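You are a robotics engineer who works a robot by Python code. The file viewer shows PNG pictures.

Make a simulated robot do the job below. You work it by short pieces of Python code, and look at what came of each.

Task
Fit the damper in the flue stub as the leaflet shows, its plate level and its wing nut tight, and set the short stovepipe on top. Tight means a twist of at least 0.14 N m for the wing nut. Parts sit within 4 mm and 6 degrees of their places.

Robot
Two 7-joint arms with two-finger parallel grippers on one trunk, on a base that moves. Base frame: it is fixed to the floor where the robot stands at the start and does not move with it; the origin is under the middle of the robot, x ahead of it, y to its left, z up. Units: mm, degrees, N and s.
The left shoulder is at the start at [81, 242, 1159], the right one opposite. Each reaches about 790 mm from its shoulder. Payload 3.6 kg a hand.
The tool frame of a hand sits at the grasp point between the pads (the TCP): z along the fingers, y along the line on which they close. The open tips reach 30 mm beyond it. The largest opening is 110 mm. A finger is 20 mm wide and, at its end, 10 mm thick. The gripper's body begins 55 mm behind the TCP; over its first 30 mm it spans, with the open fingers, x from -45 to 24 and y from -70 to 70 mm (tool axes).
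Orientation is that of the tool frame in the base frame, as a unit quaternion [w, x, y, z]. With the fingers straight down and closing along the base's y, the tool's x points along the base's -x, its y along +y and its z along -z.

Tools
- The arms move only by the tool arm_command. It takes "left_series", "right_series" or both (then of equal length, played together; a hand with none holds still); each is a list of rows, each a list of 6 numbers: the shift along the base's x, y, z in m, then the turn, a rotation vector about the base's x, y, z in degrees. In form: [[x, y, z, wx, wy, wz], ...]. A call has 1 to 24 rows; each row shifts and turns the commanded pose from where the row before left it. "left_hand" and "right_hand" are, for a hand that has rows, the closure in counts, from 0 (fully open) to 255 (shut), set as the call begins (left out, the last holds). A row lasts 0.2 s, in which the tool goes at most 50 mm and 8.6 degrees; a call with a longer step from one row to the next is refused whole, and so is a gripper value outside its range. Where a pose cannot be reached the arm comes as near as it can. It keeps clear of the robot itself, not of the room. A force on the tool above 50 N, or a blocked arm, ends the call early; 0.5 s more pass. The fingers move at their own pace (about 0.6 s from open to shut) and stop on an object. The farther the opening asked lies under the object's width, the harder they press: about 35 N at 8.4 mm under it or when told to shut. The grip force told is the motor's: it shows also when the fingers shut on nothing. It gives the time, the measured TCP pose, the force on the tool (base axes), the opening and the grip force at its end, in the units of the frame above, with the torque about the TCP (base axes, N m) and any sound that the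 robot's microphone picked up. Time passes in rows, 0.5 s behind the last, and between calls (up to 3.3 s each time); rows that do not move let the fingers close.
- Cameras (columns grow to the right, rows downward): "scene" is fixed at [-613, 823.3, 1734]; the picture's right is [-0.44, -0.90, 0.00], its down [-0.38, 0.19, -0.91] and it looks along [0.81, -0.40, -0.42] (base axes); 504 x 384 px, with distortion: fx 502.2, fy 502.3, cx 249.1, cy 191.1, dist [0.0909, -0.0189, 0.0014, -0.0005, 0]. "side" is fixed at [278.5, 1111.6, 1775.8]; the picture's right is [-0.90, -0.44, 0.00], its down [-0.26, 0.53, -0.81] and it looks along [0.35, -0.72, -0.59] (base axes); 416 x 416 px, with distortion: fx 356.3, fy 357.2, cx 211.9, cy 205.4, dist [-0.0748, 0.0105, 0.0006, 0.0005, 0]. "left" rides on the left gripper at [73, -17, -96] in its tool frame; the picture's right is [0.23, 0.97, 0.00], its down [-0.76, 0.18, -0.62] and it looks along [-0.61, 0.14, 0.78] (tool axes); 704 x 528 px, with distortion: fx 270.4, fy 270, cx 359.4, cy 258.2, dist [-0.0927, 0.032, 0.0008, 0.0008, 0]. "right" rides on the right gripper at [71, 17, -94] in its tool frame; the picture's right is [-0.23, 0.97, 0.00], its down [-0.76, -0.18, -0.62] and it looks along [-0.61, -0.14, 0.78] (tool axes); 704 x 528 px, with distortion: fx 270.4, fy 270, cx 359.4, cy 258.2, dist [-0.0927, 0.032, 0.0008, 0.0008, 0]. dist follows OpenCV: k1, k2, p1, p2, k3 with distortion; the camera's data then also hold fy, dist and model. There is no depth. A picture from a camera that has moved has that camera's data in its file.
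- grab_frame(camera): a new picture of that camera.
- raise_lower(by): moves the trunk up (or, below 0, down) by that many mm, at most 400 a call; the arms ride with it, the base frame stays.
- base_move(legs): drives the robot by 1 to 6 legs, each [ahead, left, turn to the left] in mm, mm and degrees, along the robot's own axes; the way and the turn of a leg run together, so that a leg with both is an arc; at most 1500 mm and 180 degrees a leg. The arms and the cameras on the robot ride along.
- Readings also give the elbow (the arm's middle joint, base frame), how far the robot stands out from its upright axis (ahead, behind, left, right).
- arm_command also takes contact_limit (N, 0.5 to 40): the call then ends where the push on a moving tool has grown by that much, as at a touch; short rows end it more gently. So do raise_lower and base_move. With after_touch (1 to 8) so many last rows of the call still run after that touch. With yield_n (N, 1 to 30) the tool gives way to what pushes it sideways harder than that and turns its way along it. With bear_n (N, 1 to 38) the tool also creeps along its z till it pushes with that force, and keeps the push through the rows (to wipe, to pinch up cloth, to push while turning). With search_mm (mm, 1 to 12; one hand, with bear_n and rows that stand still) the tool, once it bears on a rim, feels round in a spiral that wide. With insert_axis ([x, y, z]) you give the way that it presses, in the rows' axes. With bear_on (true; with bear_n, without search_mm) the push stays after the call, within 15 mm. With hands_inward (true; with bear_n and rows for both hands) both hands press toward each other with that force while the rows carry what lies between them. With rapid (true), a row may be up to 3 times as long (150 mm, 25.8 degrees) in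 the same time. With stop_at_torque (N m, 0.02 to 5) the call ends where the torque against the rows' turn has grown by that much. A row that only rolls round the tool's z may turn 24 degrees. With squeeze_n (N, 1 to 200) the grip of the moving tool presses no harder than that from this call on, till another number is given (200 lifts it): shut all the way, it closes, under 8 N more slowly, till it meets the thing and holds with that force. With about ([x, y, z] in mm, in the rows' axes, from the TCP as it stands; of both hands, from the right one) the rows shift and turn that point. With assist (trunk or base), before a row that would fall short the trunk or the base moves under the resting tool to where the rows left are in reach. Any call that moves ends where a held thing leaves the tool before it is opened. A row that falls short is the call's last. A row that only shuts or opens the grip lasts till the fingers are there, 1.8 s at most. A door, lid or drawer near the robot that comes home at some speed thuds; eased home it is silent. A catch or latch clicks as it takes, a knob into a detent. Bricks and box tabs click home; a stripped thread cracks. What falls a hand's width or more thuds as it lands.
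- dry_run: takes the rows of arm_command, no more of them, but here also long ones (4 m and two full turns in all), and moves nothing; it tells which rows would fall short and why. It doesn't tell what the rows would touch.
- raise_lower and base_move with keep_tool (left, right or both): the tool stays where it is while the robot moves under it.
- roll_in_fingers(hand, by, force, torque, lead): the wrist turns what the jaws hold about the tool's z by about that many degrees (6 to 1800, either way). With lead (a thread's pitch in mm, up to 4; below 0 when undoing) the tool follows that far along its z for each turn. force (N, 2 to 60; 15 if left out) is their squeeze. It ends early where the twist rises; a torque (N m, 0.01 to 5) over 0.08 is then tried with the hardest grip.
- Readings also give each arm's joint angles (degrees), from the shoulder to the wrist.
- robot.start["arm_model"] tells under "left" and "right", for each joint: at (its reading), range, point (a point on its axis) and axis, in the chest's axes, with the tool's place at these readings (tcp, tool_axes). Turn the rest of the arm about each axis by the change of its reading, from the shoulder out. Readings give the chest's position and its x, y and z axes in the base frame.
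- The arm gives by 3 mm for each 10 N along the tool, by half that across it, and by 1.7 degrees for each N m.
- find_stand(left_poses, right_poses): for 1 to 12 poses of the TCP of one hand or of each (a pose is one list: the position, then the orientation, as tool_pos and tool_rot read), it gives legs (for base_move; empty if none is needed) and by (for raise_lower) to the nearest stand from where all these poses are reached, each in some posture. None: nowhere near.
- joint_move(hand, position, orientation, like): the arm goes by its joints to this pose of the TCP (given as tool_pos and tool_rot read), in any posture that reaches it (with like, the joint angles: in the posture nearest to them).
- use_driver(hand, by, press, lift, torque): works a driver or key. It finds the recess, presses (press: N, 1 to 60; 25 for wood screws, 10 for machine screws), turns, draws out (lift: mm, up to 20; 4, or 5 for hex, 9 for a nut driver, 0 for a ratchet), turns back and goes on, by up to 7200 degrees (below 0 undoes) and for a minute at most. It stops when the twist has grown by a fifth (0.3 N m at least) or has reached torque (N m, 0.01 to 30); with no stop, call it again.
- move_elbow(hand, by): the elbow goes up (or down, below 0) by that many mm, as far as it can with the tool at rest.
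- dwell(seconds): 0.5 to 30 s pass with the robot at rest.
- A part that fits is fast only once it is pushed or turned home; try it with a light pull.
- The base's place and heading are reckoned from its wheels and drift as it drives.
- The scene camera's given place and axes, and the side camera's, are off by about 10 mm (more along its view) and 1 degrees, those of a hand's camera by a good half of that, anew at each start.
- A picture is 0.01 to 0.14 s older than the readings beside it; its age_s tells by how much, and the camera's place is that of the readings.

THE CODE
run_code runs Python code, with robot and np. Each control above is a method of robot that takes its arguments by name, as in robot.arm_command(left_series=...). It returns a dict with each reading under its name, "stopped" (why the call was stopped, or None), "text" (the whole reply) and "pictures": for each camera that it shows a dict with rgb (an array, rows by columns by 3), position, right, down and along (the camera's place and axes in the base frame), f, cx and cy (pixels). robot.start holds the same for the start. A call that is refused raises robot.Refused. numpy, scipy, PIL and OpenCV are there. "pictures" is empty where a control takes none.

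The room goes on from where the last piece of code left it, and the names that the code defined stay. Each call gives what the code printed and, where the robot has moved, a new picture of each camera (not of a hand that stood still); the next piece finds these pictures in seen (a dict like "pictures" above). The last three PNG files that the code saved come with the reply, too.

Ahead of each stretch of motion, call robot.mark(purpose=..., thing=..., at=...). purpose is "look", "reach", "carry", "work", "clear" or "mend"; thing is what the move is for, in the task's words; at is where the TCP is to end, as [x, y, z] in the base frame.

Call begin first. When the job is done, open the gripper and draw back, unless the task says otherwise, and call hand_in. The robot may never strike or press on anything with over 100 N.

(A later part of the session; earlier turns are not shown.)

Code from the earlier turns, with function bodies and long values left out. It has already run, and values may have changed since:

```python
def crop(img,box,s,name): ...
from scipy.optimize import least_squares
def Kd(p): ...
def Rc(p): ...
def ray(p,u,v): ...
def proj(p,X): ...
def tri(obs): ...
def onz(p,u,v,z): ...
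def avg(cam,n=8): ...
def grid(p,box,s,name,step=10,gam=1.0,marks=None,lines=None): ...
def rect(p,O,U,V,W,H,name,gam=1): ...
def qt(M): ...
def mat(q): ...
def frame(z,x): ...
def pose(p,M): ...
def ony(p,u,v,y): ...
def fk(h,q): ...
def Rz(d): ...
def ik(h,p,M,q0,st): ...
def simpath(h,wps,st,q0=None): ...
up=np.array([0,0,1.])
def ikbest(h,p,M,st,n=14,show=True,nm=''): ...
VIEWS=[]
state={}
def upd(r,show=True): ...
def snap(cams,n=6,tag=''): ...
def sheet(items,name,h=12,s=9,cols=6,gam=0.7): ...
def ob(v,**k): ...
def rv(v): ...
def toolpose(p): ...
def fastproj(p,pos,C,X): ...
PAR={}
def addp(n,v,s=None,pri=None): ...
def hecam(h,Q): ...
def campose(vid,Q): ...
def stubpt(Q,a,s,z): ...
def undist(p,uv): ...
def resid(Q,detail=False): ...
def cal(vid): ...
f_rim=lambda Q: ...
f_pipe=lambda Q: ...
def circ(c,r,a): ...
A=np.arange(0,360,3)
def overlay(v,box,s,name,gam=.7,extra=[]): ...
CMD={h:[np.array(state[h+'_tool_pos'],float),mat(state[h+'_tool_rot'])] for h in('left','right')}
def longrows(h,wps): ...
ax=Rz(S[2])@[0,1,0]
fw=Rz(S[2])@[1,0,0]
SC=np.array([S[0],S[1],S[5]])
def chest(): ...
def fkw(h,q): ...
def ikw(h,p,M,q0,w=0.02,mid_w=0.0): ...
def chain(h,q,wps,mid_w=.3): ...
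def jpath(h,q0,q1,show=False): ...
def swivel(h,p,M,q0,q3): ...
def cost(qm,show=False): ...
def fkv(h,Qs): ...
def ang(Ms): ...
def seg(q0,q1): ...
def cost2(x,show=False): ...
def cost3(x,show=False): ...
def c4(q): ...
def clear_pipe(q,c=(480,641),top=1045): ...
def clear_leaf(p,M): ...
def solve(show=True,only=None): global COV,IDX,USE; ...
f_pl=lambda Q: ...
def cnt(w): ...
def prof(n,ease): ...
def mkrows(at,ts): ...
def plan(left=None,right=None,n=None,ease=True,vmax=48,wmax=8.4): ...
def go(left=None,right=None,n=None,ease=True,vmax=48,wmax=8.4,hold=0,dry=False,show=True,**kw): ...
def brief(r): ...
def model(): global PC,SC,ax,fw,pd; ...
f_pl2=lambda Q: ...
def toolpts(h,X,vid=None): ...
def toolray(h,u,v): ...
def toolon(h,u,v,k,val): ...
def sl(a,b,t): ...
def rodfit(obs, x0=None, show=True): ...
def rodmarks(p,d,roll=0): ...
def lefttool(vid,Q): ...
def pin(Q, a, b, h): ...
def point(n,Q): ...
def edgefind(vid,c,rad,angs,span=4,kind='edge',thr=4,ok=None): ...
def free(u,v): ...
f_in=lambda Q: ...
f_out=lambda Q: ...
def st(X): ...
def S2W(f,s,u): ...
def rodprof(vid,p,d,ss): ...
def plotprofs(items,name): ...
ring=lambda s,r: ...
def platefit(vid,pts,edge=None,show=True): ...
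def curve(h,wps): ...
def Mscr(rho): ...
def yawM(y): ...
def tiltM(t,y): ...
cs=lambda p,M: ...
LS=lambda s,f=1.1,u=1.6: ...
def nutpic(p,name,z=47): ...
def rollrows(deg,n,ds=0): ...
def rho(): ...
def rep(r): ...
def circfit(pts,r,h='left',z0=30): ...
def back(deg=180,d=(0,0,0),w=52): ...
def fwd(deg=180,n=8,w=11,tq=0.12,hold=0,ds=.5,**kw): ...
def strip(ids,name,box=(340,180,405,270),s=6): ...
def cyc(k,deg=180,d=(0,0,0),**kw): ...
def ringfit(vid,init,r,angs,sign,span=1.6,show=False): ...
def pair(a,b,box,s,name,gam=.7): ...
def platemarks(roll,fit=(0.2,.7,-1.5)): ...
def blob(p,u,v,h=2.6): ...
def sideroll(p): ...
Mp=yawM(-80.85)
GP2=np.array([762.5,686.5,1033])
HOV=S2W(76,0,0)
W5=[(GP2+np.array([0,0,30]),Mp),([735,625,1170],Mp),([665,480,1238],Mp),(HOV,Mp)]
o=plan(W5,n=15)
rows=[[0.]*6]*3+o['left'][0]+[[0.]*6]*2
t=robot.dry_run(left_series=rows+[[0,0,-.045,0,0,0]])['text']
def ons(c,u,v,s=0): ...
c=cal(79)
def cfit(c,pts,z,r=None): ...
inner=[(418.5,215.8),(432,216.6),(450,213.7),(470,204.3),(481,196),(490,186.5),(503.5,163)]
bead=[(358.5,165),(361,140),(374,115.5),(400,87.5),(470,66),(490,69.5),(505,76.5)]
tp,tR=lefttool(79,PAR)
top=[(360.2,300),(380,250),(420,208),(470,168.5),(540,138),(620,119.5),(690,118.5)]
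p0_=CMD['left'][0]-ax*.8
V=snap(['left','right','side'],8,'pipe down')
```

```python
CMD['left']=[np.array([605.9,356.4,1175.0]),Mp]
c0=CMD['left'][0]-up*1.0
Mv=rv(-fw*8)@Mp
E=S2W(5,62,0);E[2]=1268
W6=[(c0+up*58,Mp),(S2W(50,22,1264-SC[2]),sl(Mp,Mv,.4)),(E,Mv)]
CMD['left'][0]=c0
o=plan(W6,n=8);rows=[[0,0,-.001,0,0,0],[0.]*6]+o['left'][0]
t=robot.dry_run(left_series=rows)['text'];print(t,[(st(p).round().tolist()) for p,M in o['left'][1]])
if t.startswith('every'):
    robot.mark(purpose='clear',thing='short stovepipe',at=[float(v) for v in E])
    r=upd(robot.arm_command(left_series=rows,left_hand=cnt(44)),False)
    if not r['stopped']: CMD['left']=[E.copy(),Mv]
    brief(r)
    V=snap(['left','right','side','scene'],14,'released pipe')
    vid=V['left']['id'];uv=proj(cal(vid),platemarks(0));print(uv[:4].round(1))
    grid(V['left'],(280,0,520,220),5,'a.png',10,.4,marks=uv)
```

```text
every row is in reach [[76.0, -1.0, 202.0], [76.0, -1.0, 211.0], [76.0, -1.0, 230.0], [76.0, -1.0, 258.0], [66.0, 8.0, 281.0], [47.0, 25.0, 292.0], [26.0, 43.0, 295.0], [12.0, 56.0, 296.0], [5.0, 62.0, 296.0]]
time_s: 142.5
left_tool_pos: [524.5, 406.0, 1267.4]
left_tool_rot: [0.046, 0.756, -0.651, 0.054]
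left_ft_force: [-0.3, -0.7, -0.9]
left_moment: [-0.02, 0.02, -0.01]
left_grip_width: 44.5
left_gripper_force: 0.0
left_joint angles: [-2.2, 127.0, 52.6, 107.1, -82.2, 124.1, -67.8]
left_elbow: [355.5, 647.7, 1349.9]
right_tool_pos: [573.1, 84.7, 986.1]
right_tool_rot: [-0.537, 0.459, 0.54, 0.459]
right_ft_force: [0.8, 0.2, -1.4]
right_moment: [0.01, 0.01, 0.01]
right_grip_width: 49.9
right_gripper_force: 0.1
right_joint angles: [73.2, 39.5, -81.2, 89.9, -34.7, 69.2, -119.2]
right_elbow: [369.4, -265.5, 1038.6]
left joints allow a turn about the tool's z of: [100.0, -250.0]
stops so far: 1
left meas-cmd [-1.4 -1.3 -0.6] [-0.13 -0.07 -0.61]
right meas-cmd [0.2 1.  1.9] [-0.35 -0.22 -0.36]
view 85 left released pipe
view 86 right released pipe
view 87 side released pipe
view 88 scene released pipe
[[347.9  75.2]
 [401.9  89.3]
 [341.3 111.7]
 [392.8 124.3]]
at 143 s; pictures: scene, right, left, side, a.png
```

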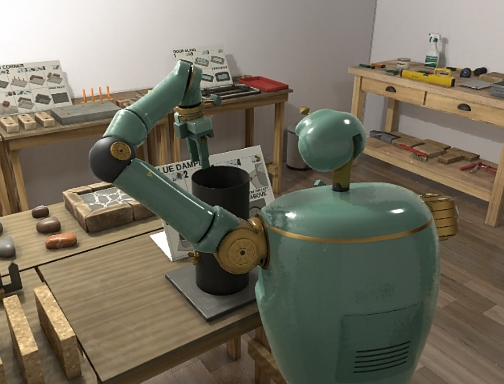

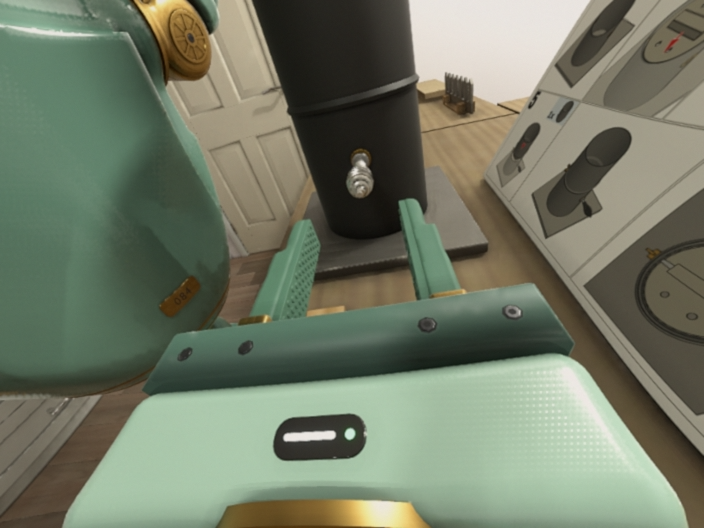

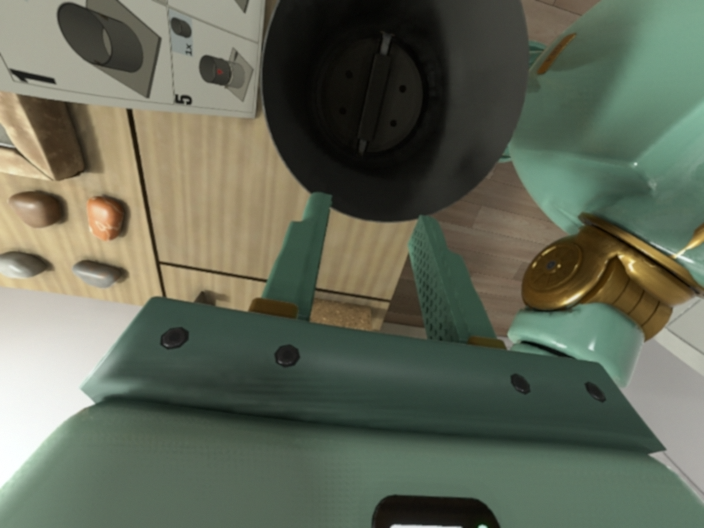

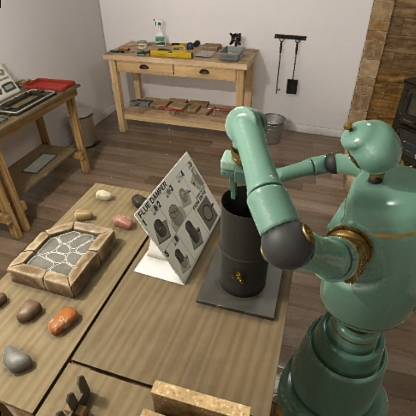

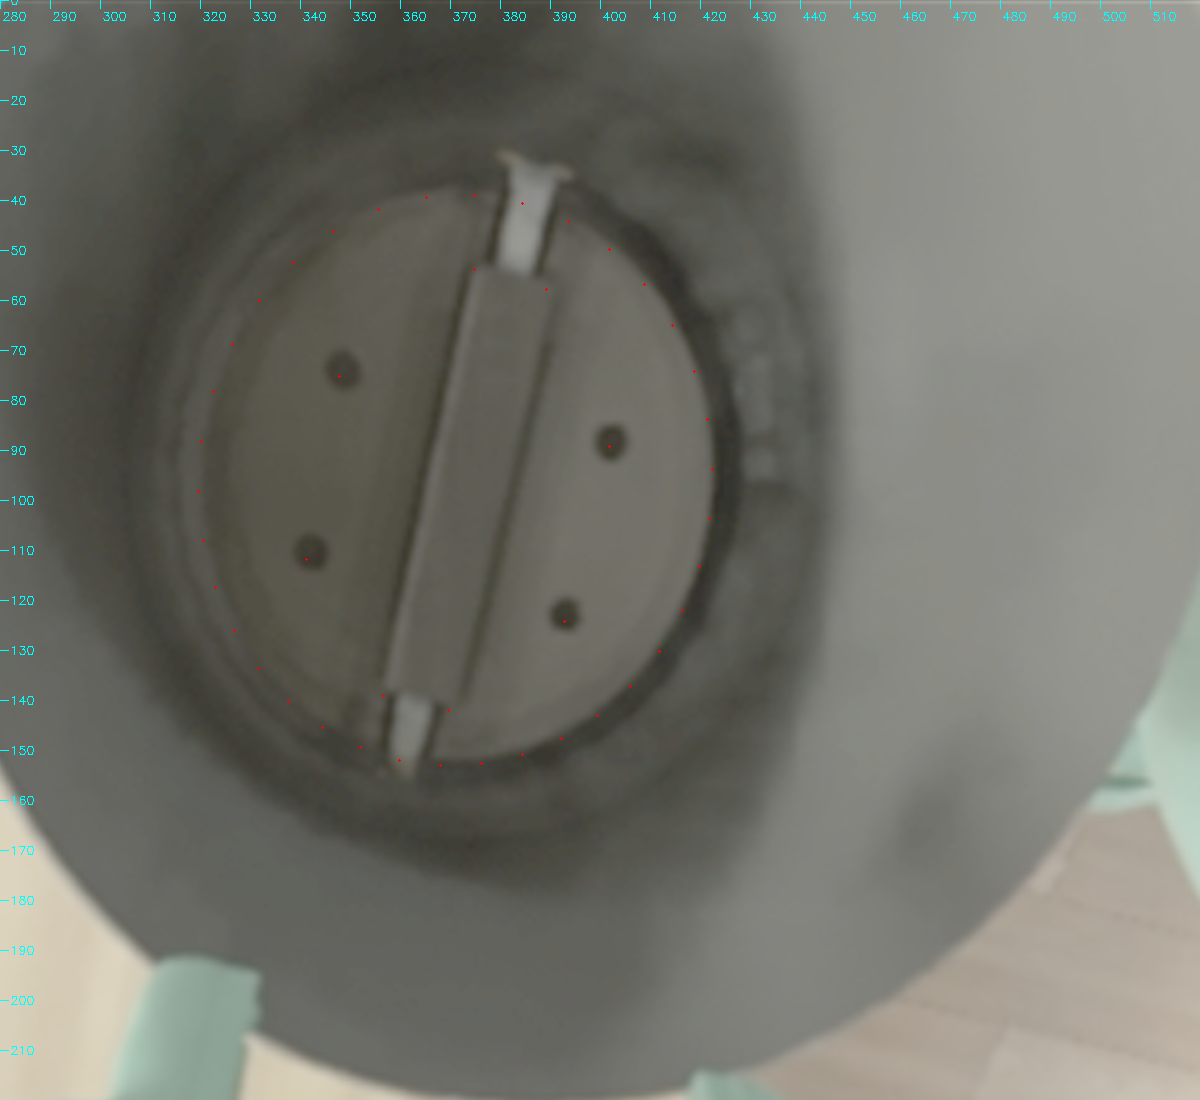

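```python
v=VIEWS[85]
pts={'h1':blob(v,348.6,74,h=6),'h4':blob(v,402.2,88.3,h=6),'h2':blob(v,342.2,110.5,h=6),'h3':blob(v,393,122.8,h=6)}
print(pts)
platefit(85,pts)
from PIL import Image
o=snap(['scene','side','left','right'],n=4,tag='final')
def up_(p,box,s):
    im=Image.fromarray(p['rgb'].astype(np.uint8)).crop(box);return im.resize((im.width*s,im.height*s),Image.LANCZOS)
a=up_(o['scene'],(0,0,504,384),2);b=up_(o['side'],(0,0,416,416),2)
W=Image.new('RGB',(a.width+b.width,832));W.paste(a,(0,0));W.paste(b,(a.width,0));W.save('fin_fixed.png')
up_(o['left'],(0,0,704,528),2).save('fin_left.png')
up_(o['right'],(0,0,704,528),2).save('fin_right.png')
print({k:state[k] for k in state if 'force' in k or 'width' in k or 'tool_pos' in k})
```

```text
{'h1': array([348.56551943,  74.06956615]), 'h4': array([402.17110985,  88.38941641]), 'h2': array([342.30333691, 110.5903178 ]), 'h3': array([392.98918841, 122.93898198])}
plate fw,ax,up,roll,pitch,yaw [-0.94 -0.81 -5.09 -2.67 -0.06 -0.02] +- [0.66 0.25 2.67 3.7  0.97 0.25] rms 0.33
view 89 scene final
view 90 side final
view 91 left final
view 92 right final
{'left_tool_pos': [524.5, 406.0, 1267.4], 'left_ft_force': [-0.3, -0.7, -0.9], 'left_grip_width': 44.5, 'left_gripper_force': 0.0, 'right_tool_pos': [573.1, 84.7, 986.1], 'right_ft_force': [0.8, 0.2, -1.4], 'right_grip_width': 49.9, 'right_gripper_force': 0.1, 'left_mean force': [-0.02, -0.39, -4.66], 'right_mean force': [-0.01, -0.04, 0.16]}
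at 143 s; pictures: fin_fixed.png, fin_left.png, fin_right.png
```

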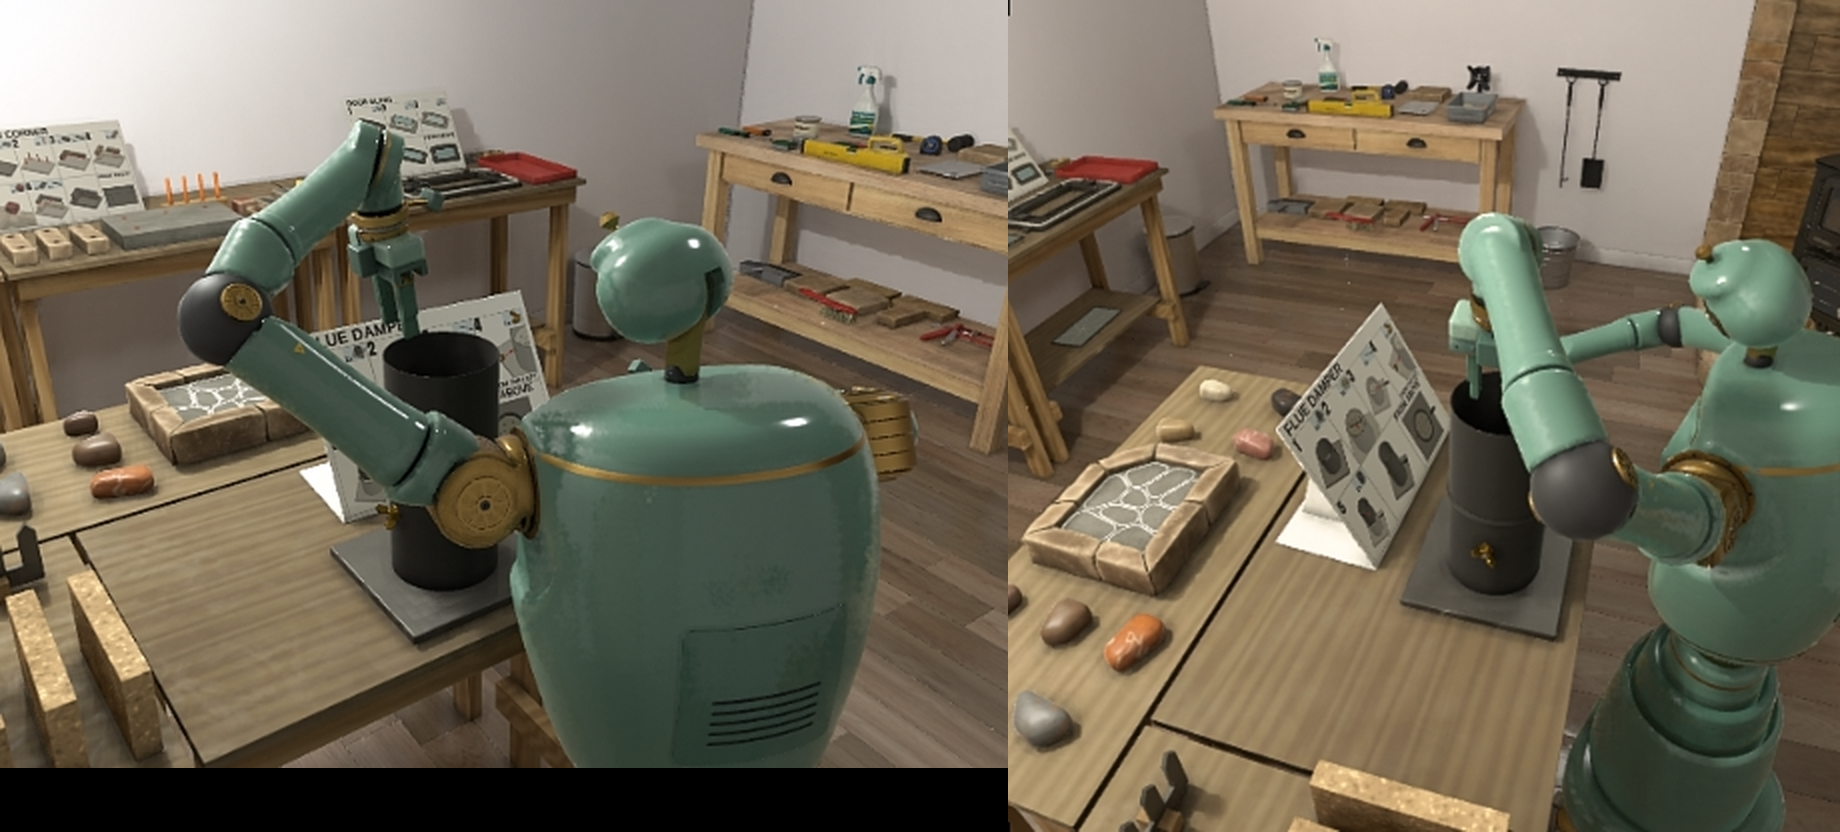

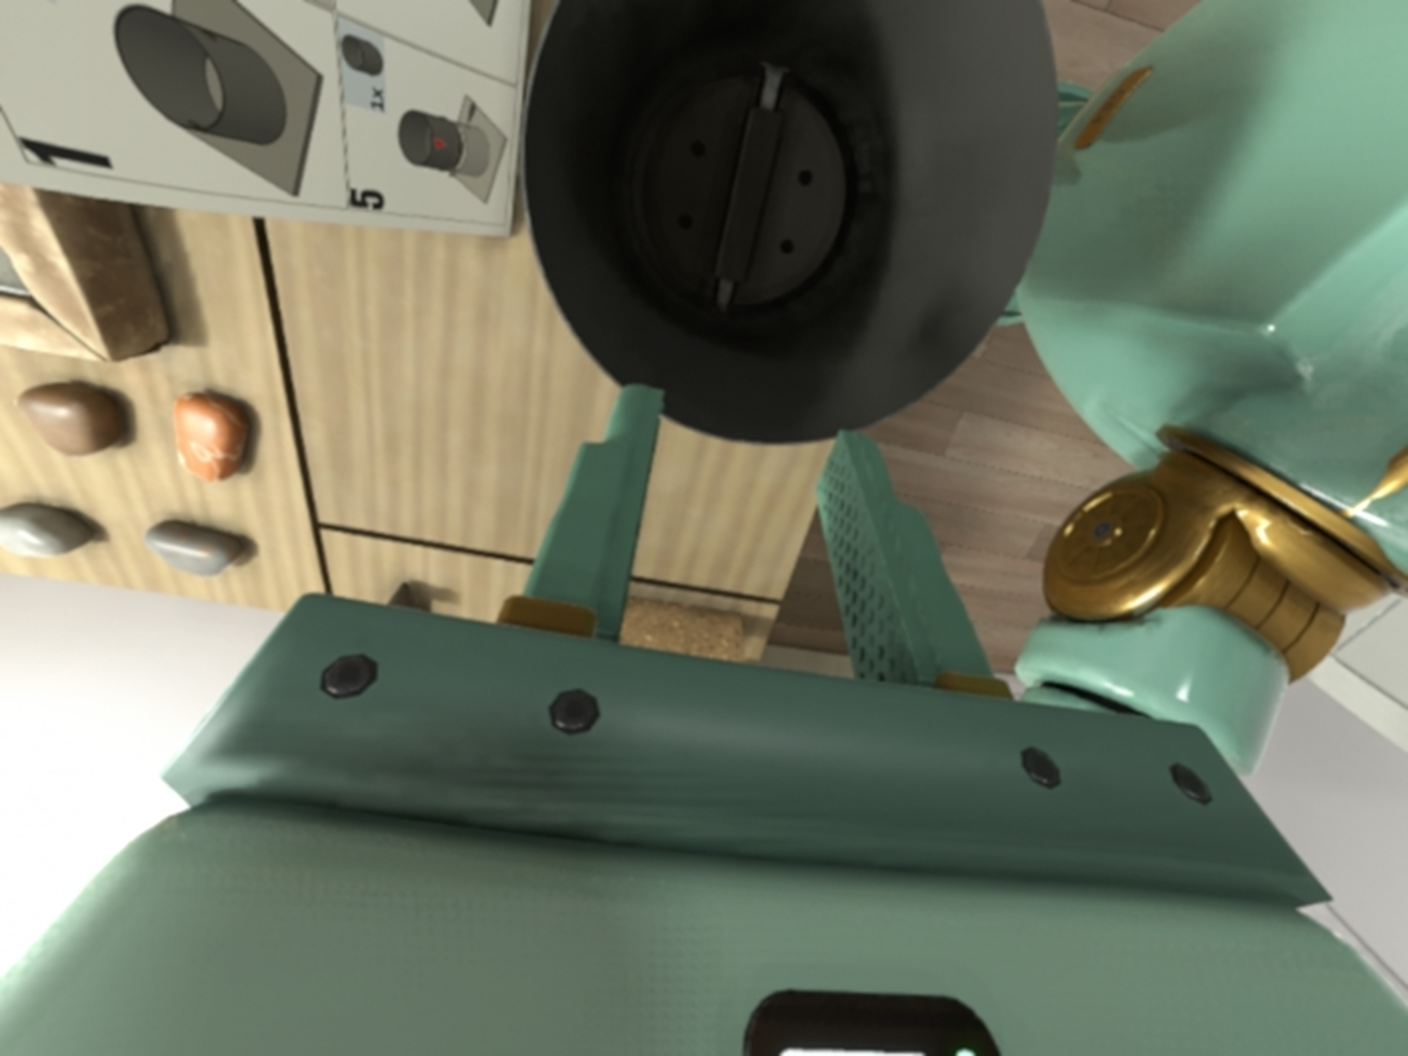

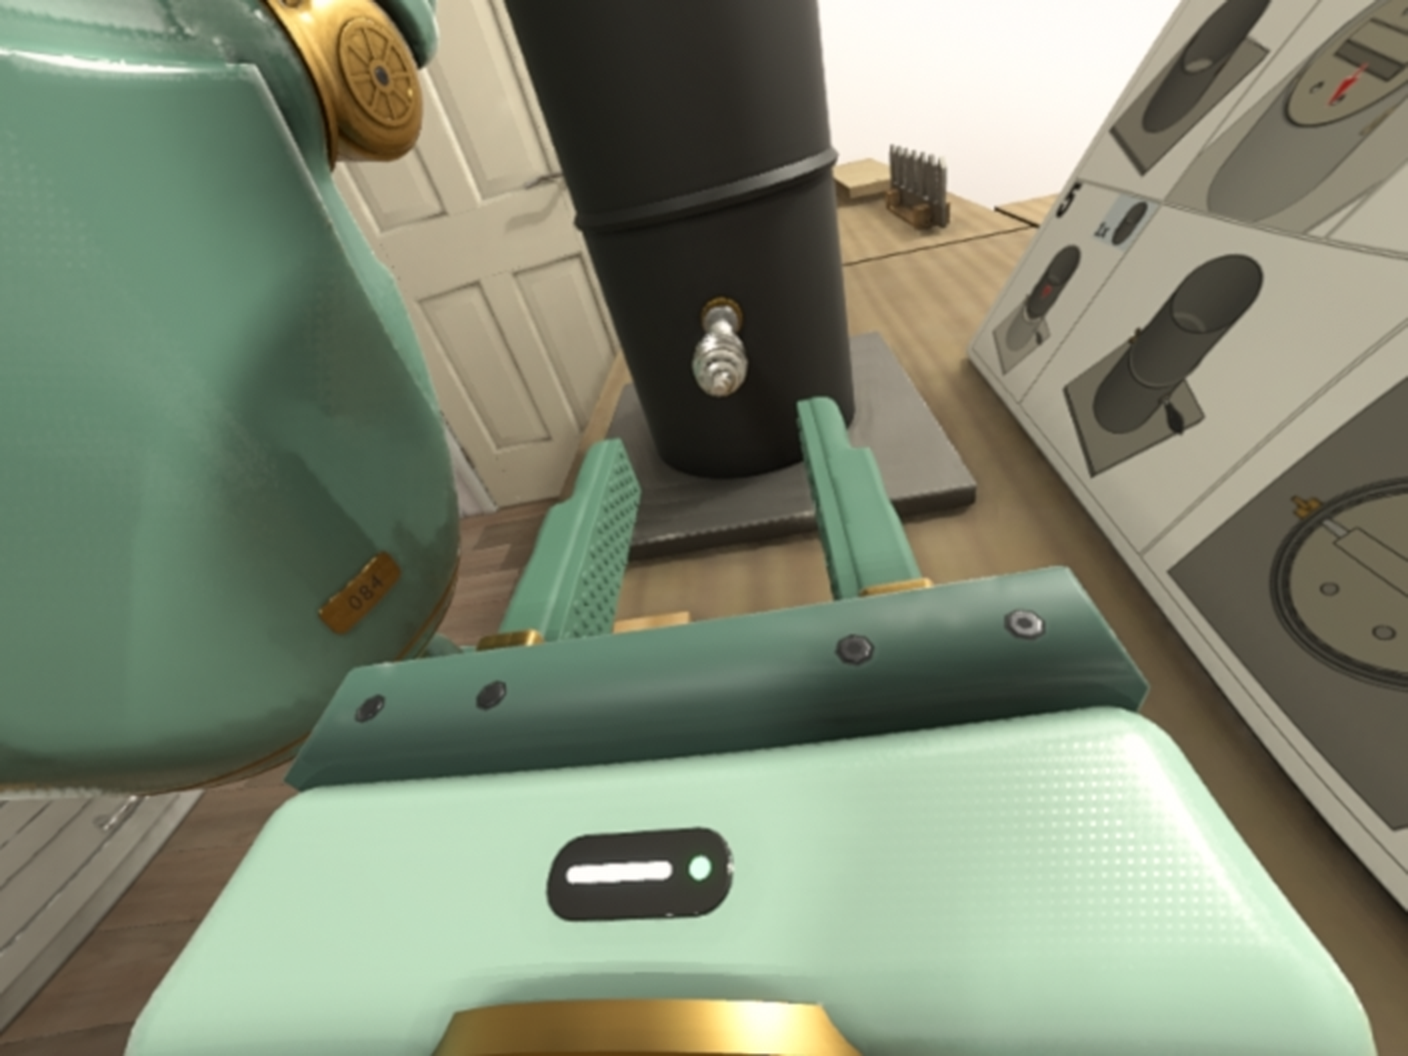

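```python
for p in VIEWS[70:]:
    print(p['id'],p['cam'],p['tag'],np.round(p.get('tp',np.zeros(3)),1),p.get('w'))
sides=[p for p in VIEWS[70:] if p['cam']=='side']
scenes=[p for p in VIEWS[70:] if p['cam']=='scene']
def strip(ps,box,s,name):
    ims=[up_(p,box,s) for p in ps]
    W=Image.new('RGB',(sum(i.width for i in ims),ims[0].height))
    x=0
    for i in ims: W.paste(i,(x,0));x+=i.width
    W.save(name);print(name,[p['id'] for p in ps])
strip(sides[-5:],(224,262,254,292),10,'cmp_side.png')
strip(scenes[-5:],(180,243,210,273),10,'cmp_scene.png')
rights=[p for p in VIEWS[70:] if p['cam']=='right']
strip(rights[-4:],(335,140,385,205),8,'cmp_right.png')
```

```text
70 right seated [552.1 205.4 971.8] 23.0
71 side tight [0. 0. 0.] None
72 right tight [552.1 205.4 971.8] 23.0
73 left tight [513.6 455.  971.3] 16.3
74 left level check [ 531.8  507.5 1088.5] 44.2
75 side level check [0. 0. 0.] None
76 left pipe again [ 761.8  685.7 1035. ] 44.2
77 right pipe again [573.6  85.1 985.8] 49.9
78 side pipe again [0. 0. 0.] None
79 left pipe over stub [ 606.4  357.1 1230.4] 2.9
80 right pipe over stub [573.8  84.6 985.6] 49.9
81 side pipe over stub [0. 0. 0.] None
82 left pipe down [ 605.9  356.3 1175.8] 2.9
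83 right pipe down [573.1  85.1 985.9] 49.9
84 side pipe down [0. 0. 0.] None
85 left released pipe [ 524.5  406.  1267.4] 44.5
86 right released pipe [573.1  84.7 986.1] 49.9
87 side released pipe [0. 0. 0.] None
88 scene released pipe [0. 0. 0.] None
89 scene final [0. 0. 0.] None
90 side final [0. 0. 0.] None
91 left final [ 524.5  406.  1267.4] 44.5
92 right final [573.1  84.7 986.1] 49.9
cmp_side.png [78, 81, 84, 87, 90]
cmp_scene.png [88, 89]
cmp_right.png [80, 83, 86, 92]
at 143 s; pictures: cmp_side.png, cmp_scene.png, cmp_right.png
```

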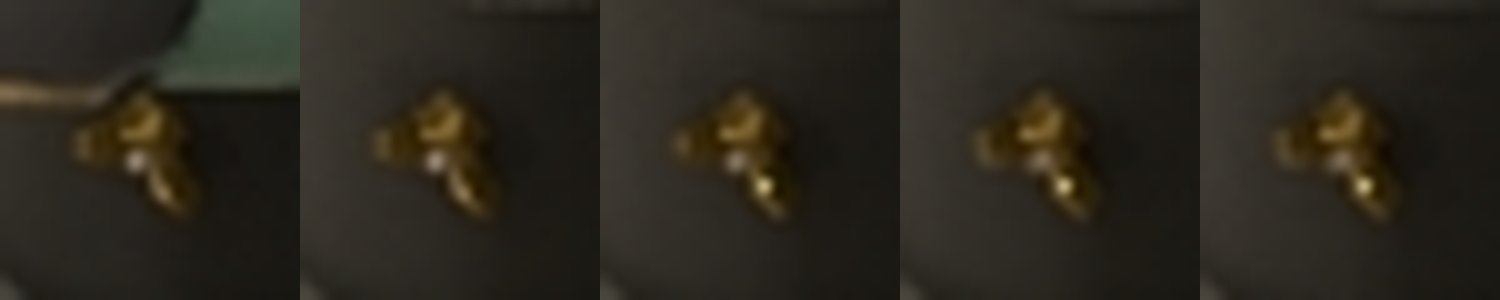

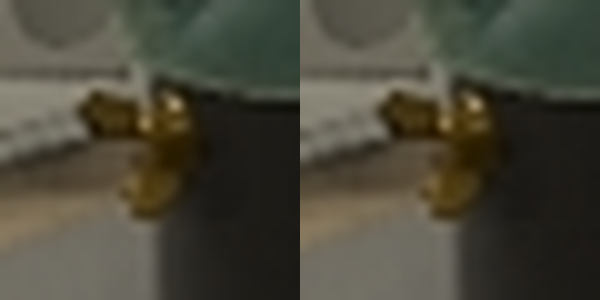

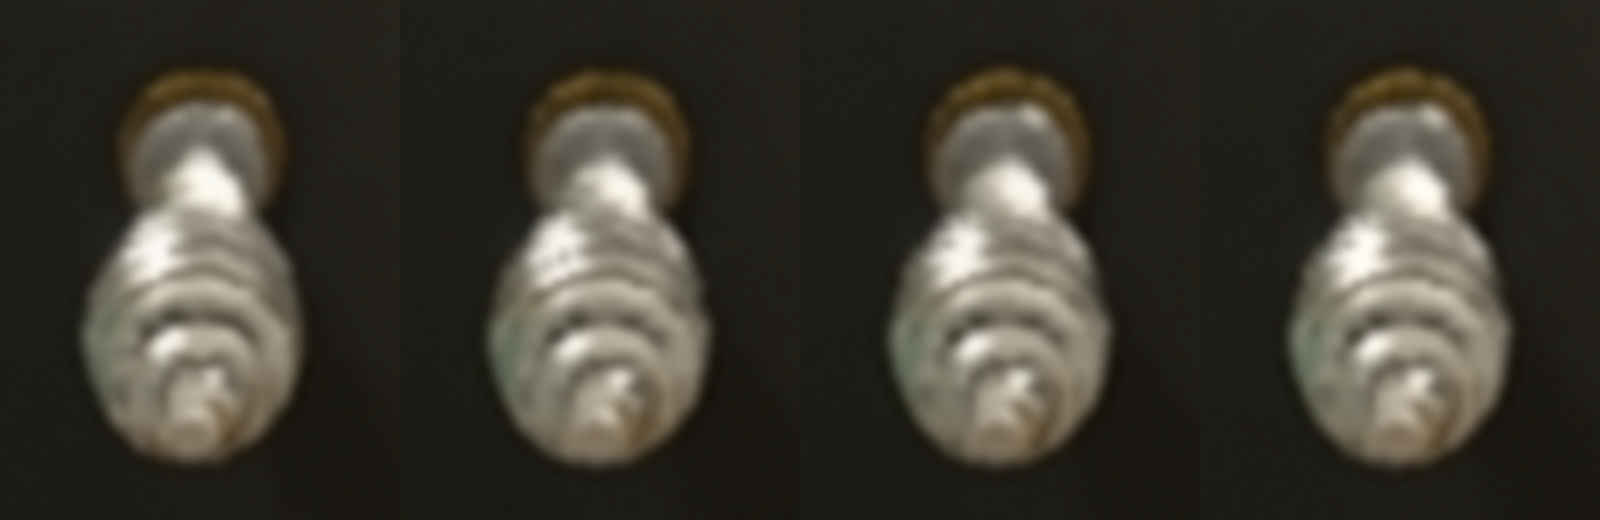

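```python
strip([VIEWS[75],VIEWS[78],VIEWS[90]],(224,262,254,292),12,'cmp_side.png')
print(CMD)
print({k:state[k] for k in state if 'elbow' in k or 'joint' in k})
L=[(CMD['left'][0]+up*55+ax*45,CMD['left'][1])]
R=[(CMD['right'][0]-ax*45,CMD['right'][1])]
o=go(L,R,n=5,dry=True)
print(L[0][0],R[0][0],ax,fw)
```

```text
cmp_side.png [75, 78, 90]
{'left': [array([ 525.92261829,  407.31314386, 1268.        ]), array([[ 1.57475102e-01, -9.87275891e-01,  2.20886044e-02],
       [-9.77666836e-01, -1.59016705e-01, -1.37409045e-01],
       [ 1.39173094e-01,  4.32074341e-05, -9.90268069e-01]])], 'right': [array([572.88520206,  83.66439023, 984.23205437]), array([[ 5.71935168e-04,  9.86351541e-01, -1.64652087e-01],
       [-3.44347753e-03,  1.64653080e-01,  9.86345531e-01],
       [ 9.99993908e-01,  2.85006430e-06,  3.49065025e-03]])]}
{'left_joint angles': [-2.2, 127.0, 52.6, 107.1, -82.2, 124.1, -67.8], 'left_elbow': [355.5, 647.7, 1349.9], 'right_joint angles': [73.2, 39.5, -81.2, 89.9, -34.7, 69.2, -119.2], 'right_elbow': [369.4, -265.5, 1038.6], "left joints allow a turn about the tool's z of": [100.0, -250.0], "right joints allow a turn about the tool's z of": [340.0, -60.0]}
every row is in reach
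[ 518.78052553  451.74275685 1323.        ] [580.02729483  39.23477723 984.23205437] [-0.15871317  0.98732473  0.        ] [0.98732473 0.15871317 0.        ]
at 143 s; pictures: scene, side, cmp_side.png
```

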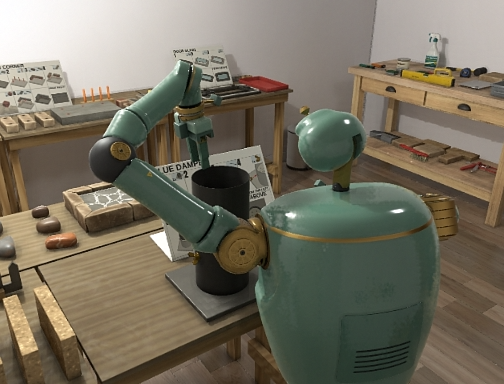

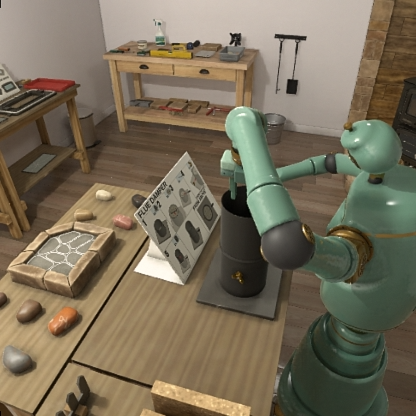

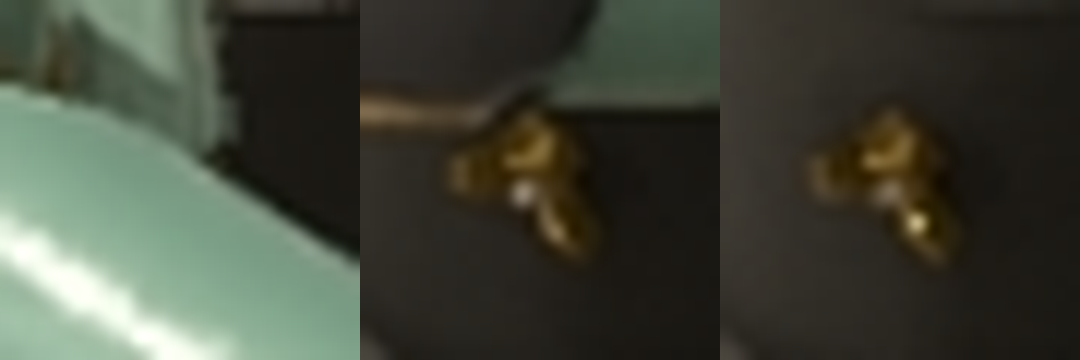

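```python
robot.mark(purpose='clear',thing='stovepipe and damper handle',at=[float(x) for x in L[0][0]])
r=go(L,R,n=5,left_hand=0,right_hand=0)
o=snap(['left','right','side','scene'],n=8,tag='clear')
im=o['left']['rgb'].astype(float)
Image.fromarray(np.clip(im*2.5,0,255).astype(np.uint8)).crop((250,0,500,190)).resize((1250,950),Image.LANCZOS).save('down.png')
```

```text
time_s: 143.9
left_tool_pos: [519.8, 452.0, 1323.2]
left_tool_rot: [0.047, 0.756, -0.651, 0.054]
left_ft_force: [-0.1, -1.0, -0.1]
left_moment: [0.0, 0.01, 0.0]
left_grip_width: 110.2
left_gripper_force: 0.0
left_joint angles: [7.2, 129.9, 44.2, 95.6, -89.3, 140.1, -88.6]
left_elbow: [321.9, 641.1, 1368.1]
right_tool_pos: [582.9, 40.1, 984.5]
right_tool_rot: [-0.537, 0.459, 0.54, 0.458]
right_ft_force: [-0.1, -0.9, -0.2]
right_moment: [0.02, 0.01, 0.0]
right_grip_width: 110.2
right_gripper_force: 0.1
right_joint angles: [73.4, 42.7, -80.3, 85.6, -36.7, 78.4, -123.3]
right_elbow: [361.0, -279.3, 1049.8]
left joints allow a turn about the tool's z of: [80.0, -260.0]
right joints allow a turn about the tool's z of: [330.0, -60.0]
stops so far: 1
left meas-cmd [1.  0.3 0.2] [-0.21  0.01 -0.62]
right meas-cmd [2.9 0.9 0.3] [-0.42 -0.17 -0.3 ]
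view 93 left clear
view 94 right clear
view 95 side clear
view 96 scene clear
at 144 s; pictures: scene, right, left, side, down.png
```

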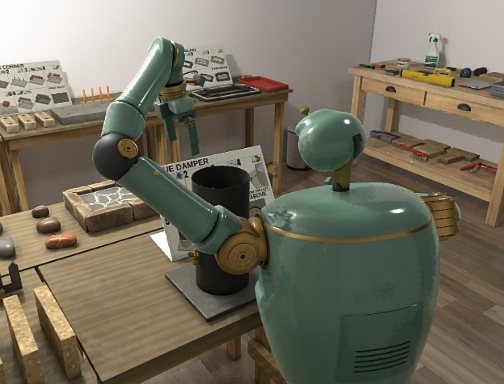

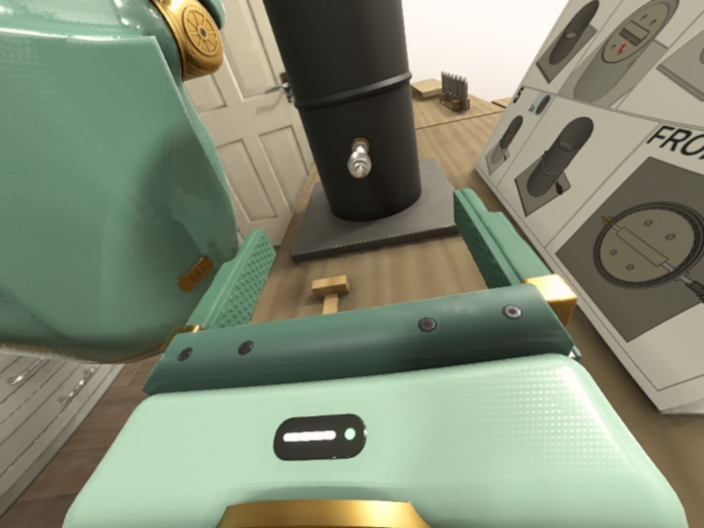

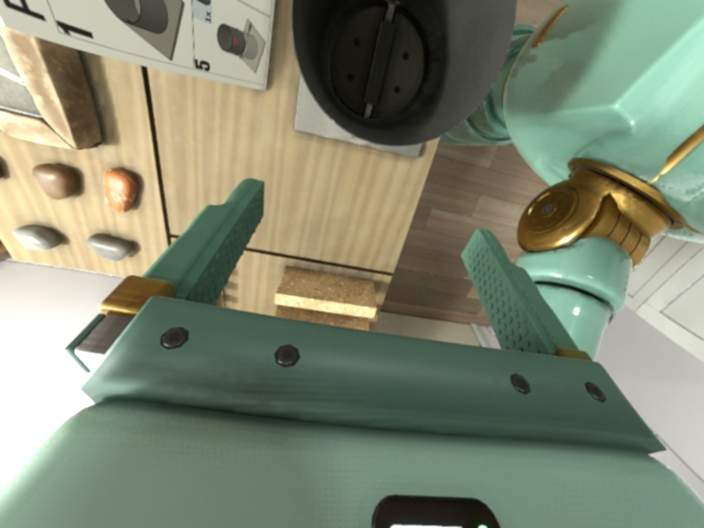

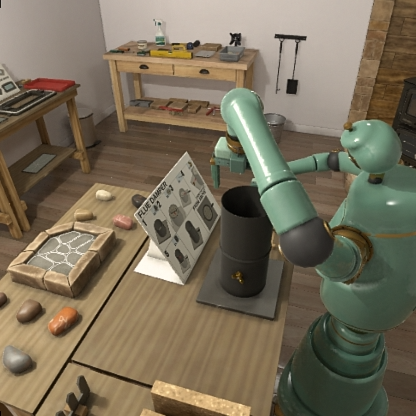

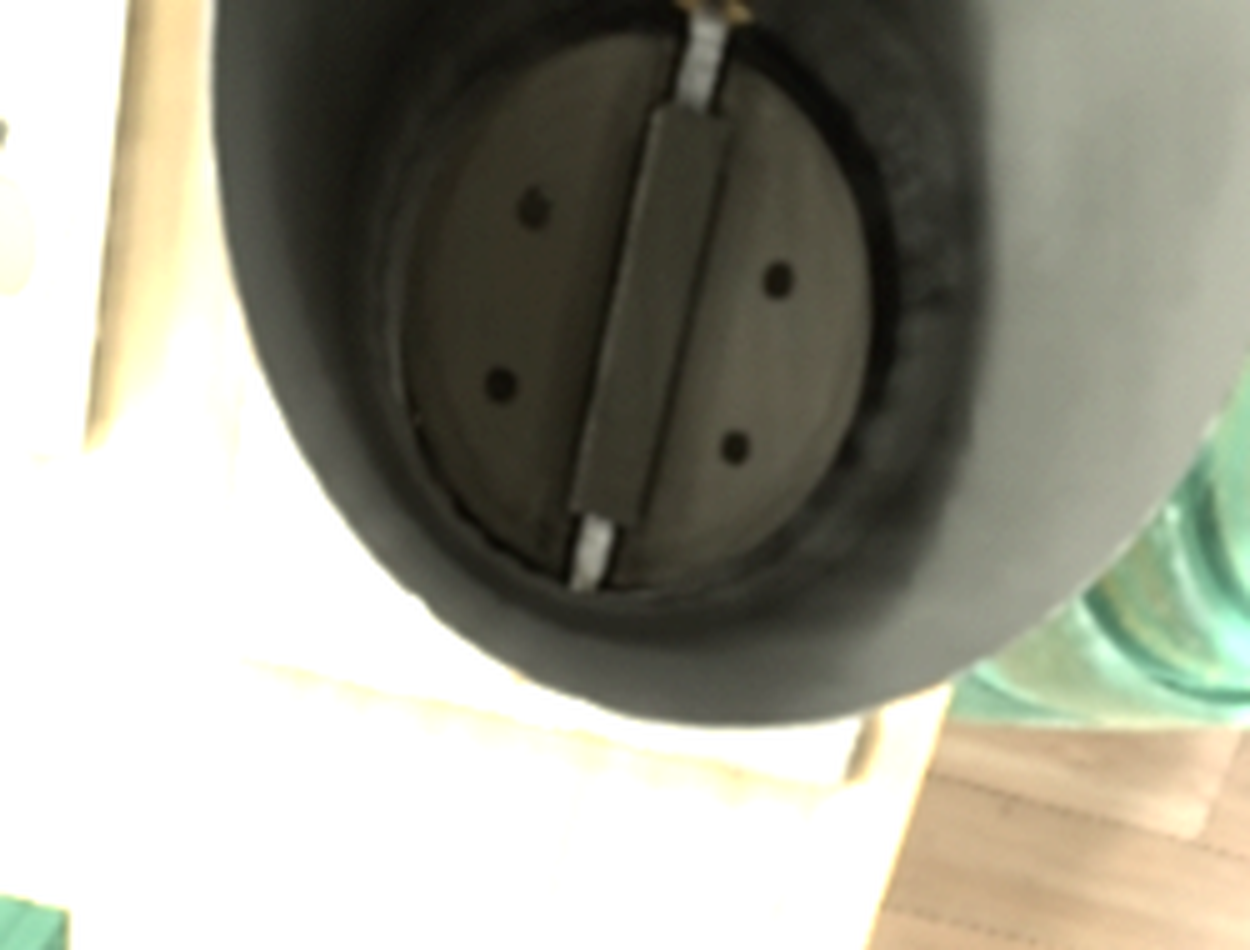

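```python
v=VIEWS[93]
g=lambda x,y:(250+x/5-.4,y/5-.4)
pts={'h1':blob(v,*g(535,208),h=5.5),'h4':blob(v,*g(778,280),h=5.5),'h2':blob(v,*g(500,385),h=5.5),'h3':blob(v,*g(735,448),h=5.5)}
print(pts);platefit(93,pts)
v=VIEWS[91]
pts={'h1':blob(v,348.6,74,h=6),'h4':blob(v,402.2,88.3,h=6),'h2':blob(v,342.2,110.5,h=6),'h3':blob(v,393,122.8,h=6)}
platefit(91,pts)
up_(VIEWS[94],(270,40,440,240),5).save('seat.png')
```

```text
{'h1': array([356.14907583,  41.72072911]), 'h4': array([405.15955259,  55.74308975]), 'h2': array([349.78741946,  76.56324142]), 'h3': array([396.56708864,  89.14740182])}
plate fw,ax,up,roll,pitch,yaw [ 0.72 -1.24 -6.38 -1.51  0.01 -0.19] +- [0.64 0.38 2.72 3.44 0.97 0.38] rms 0.19
plate fw,ax,up,roll,pitch,yaw [-0.87 -0.82 -5.14 -2.44 -0.08 -0.03] +- [0.68 0.25 2.64 3.77 0.97 0.25] rms 0.33
at 144 s; pictures: seat.png
```

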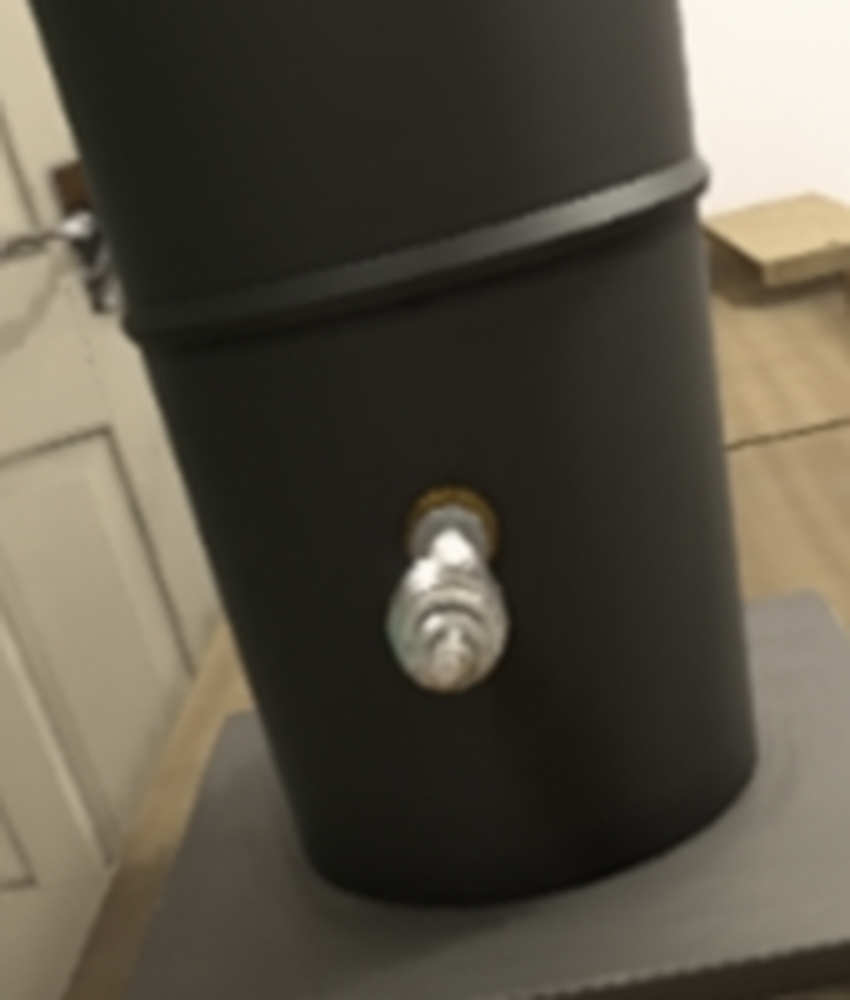

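Request:
hand_in()

```text
Handed in.
```

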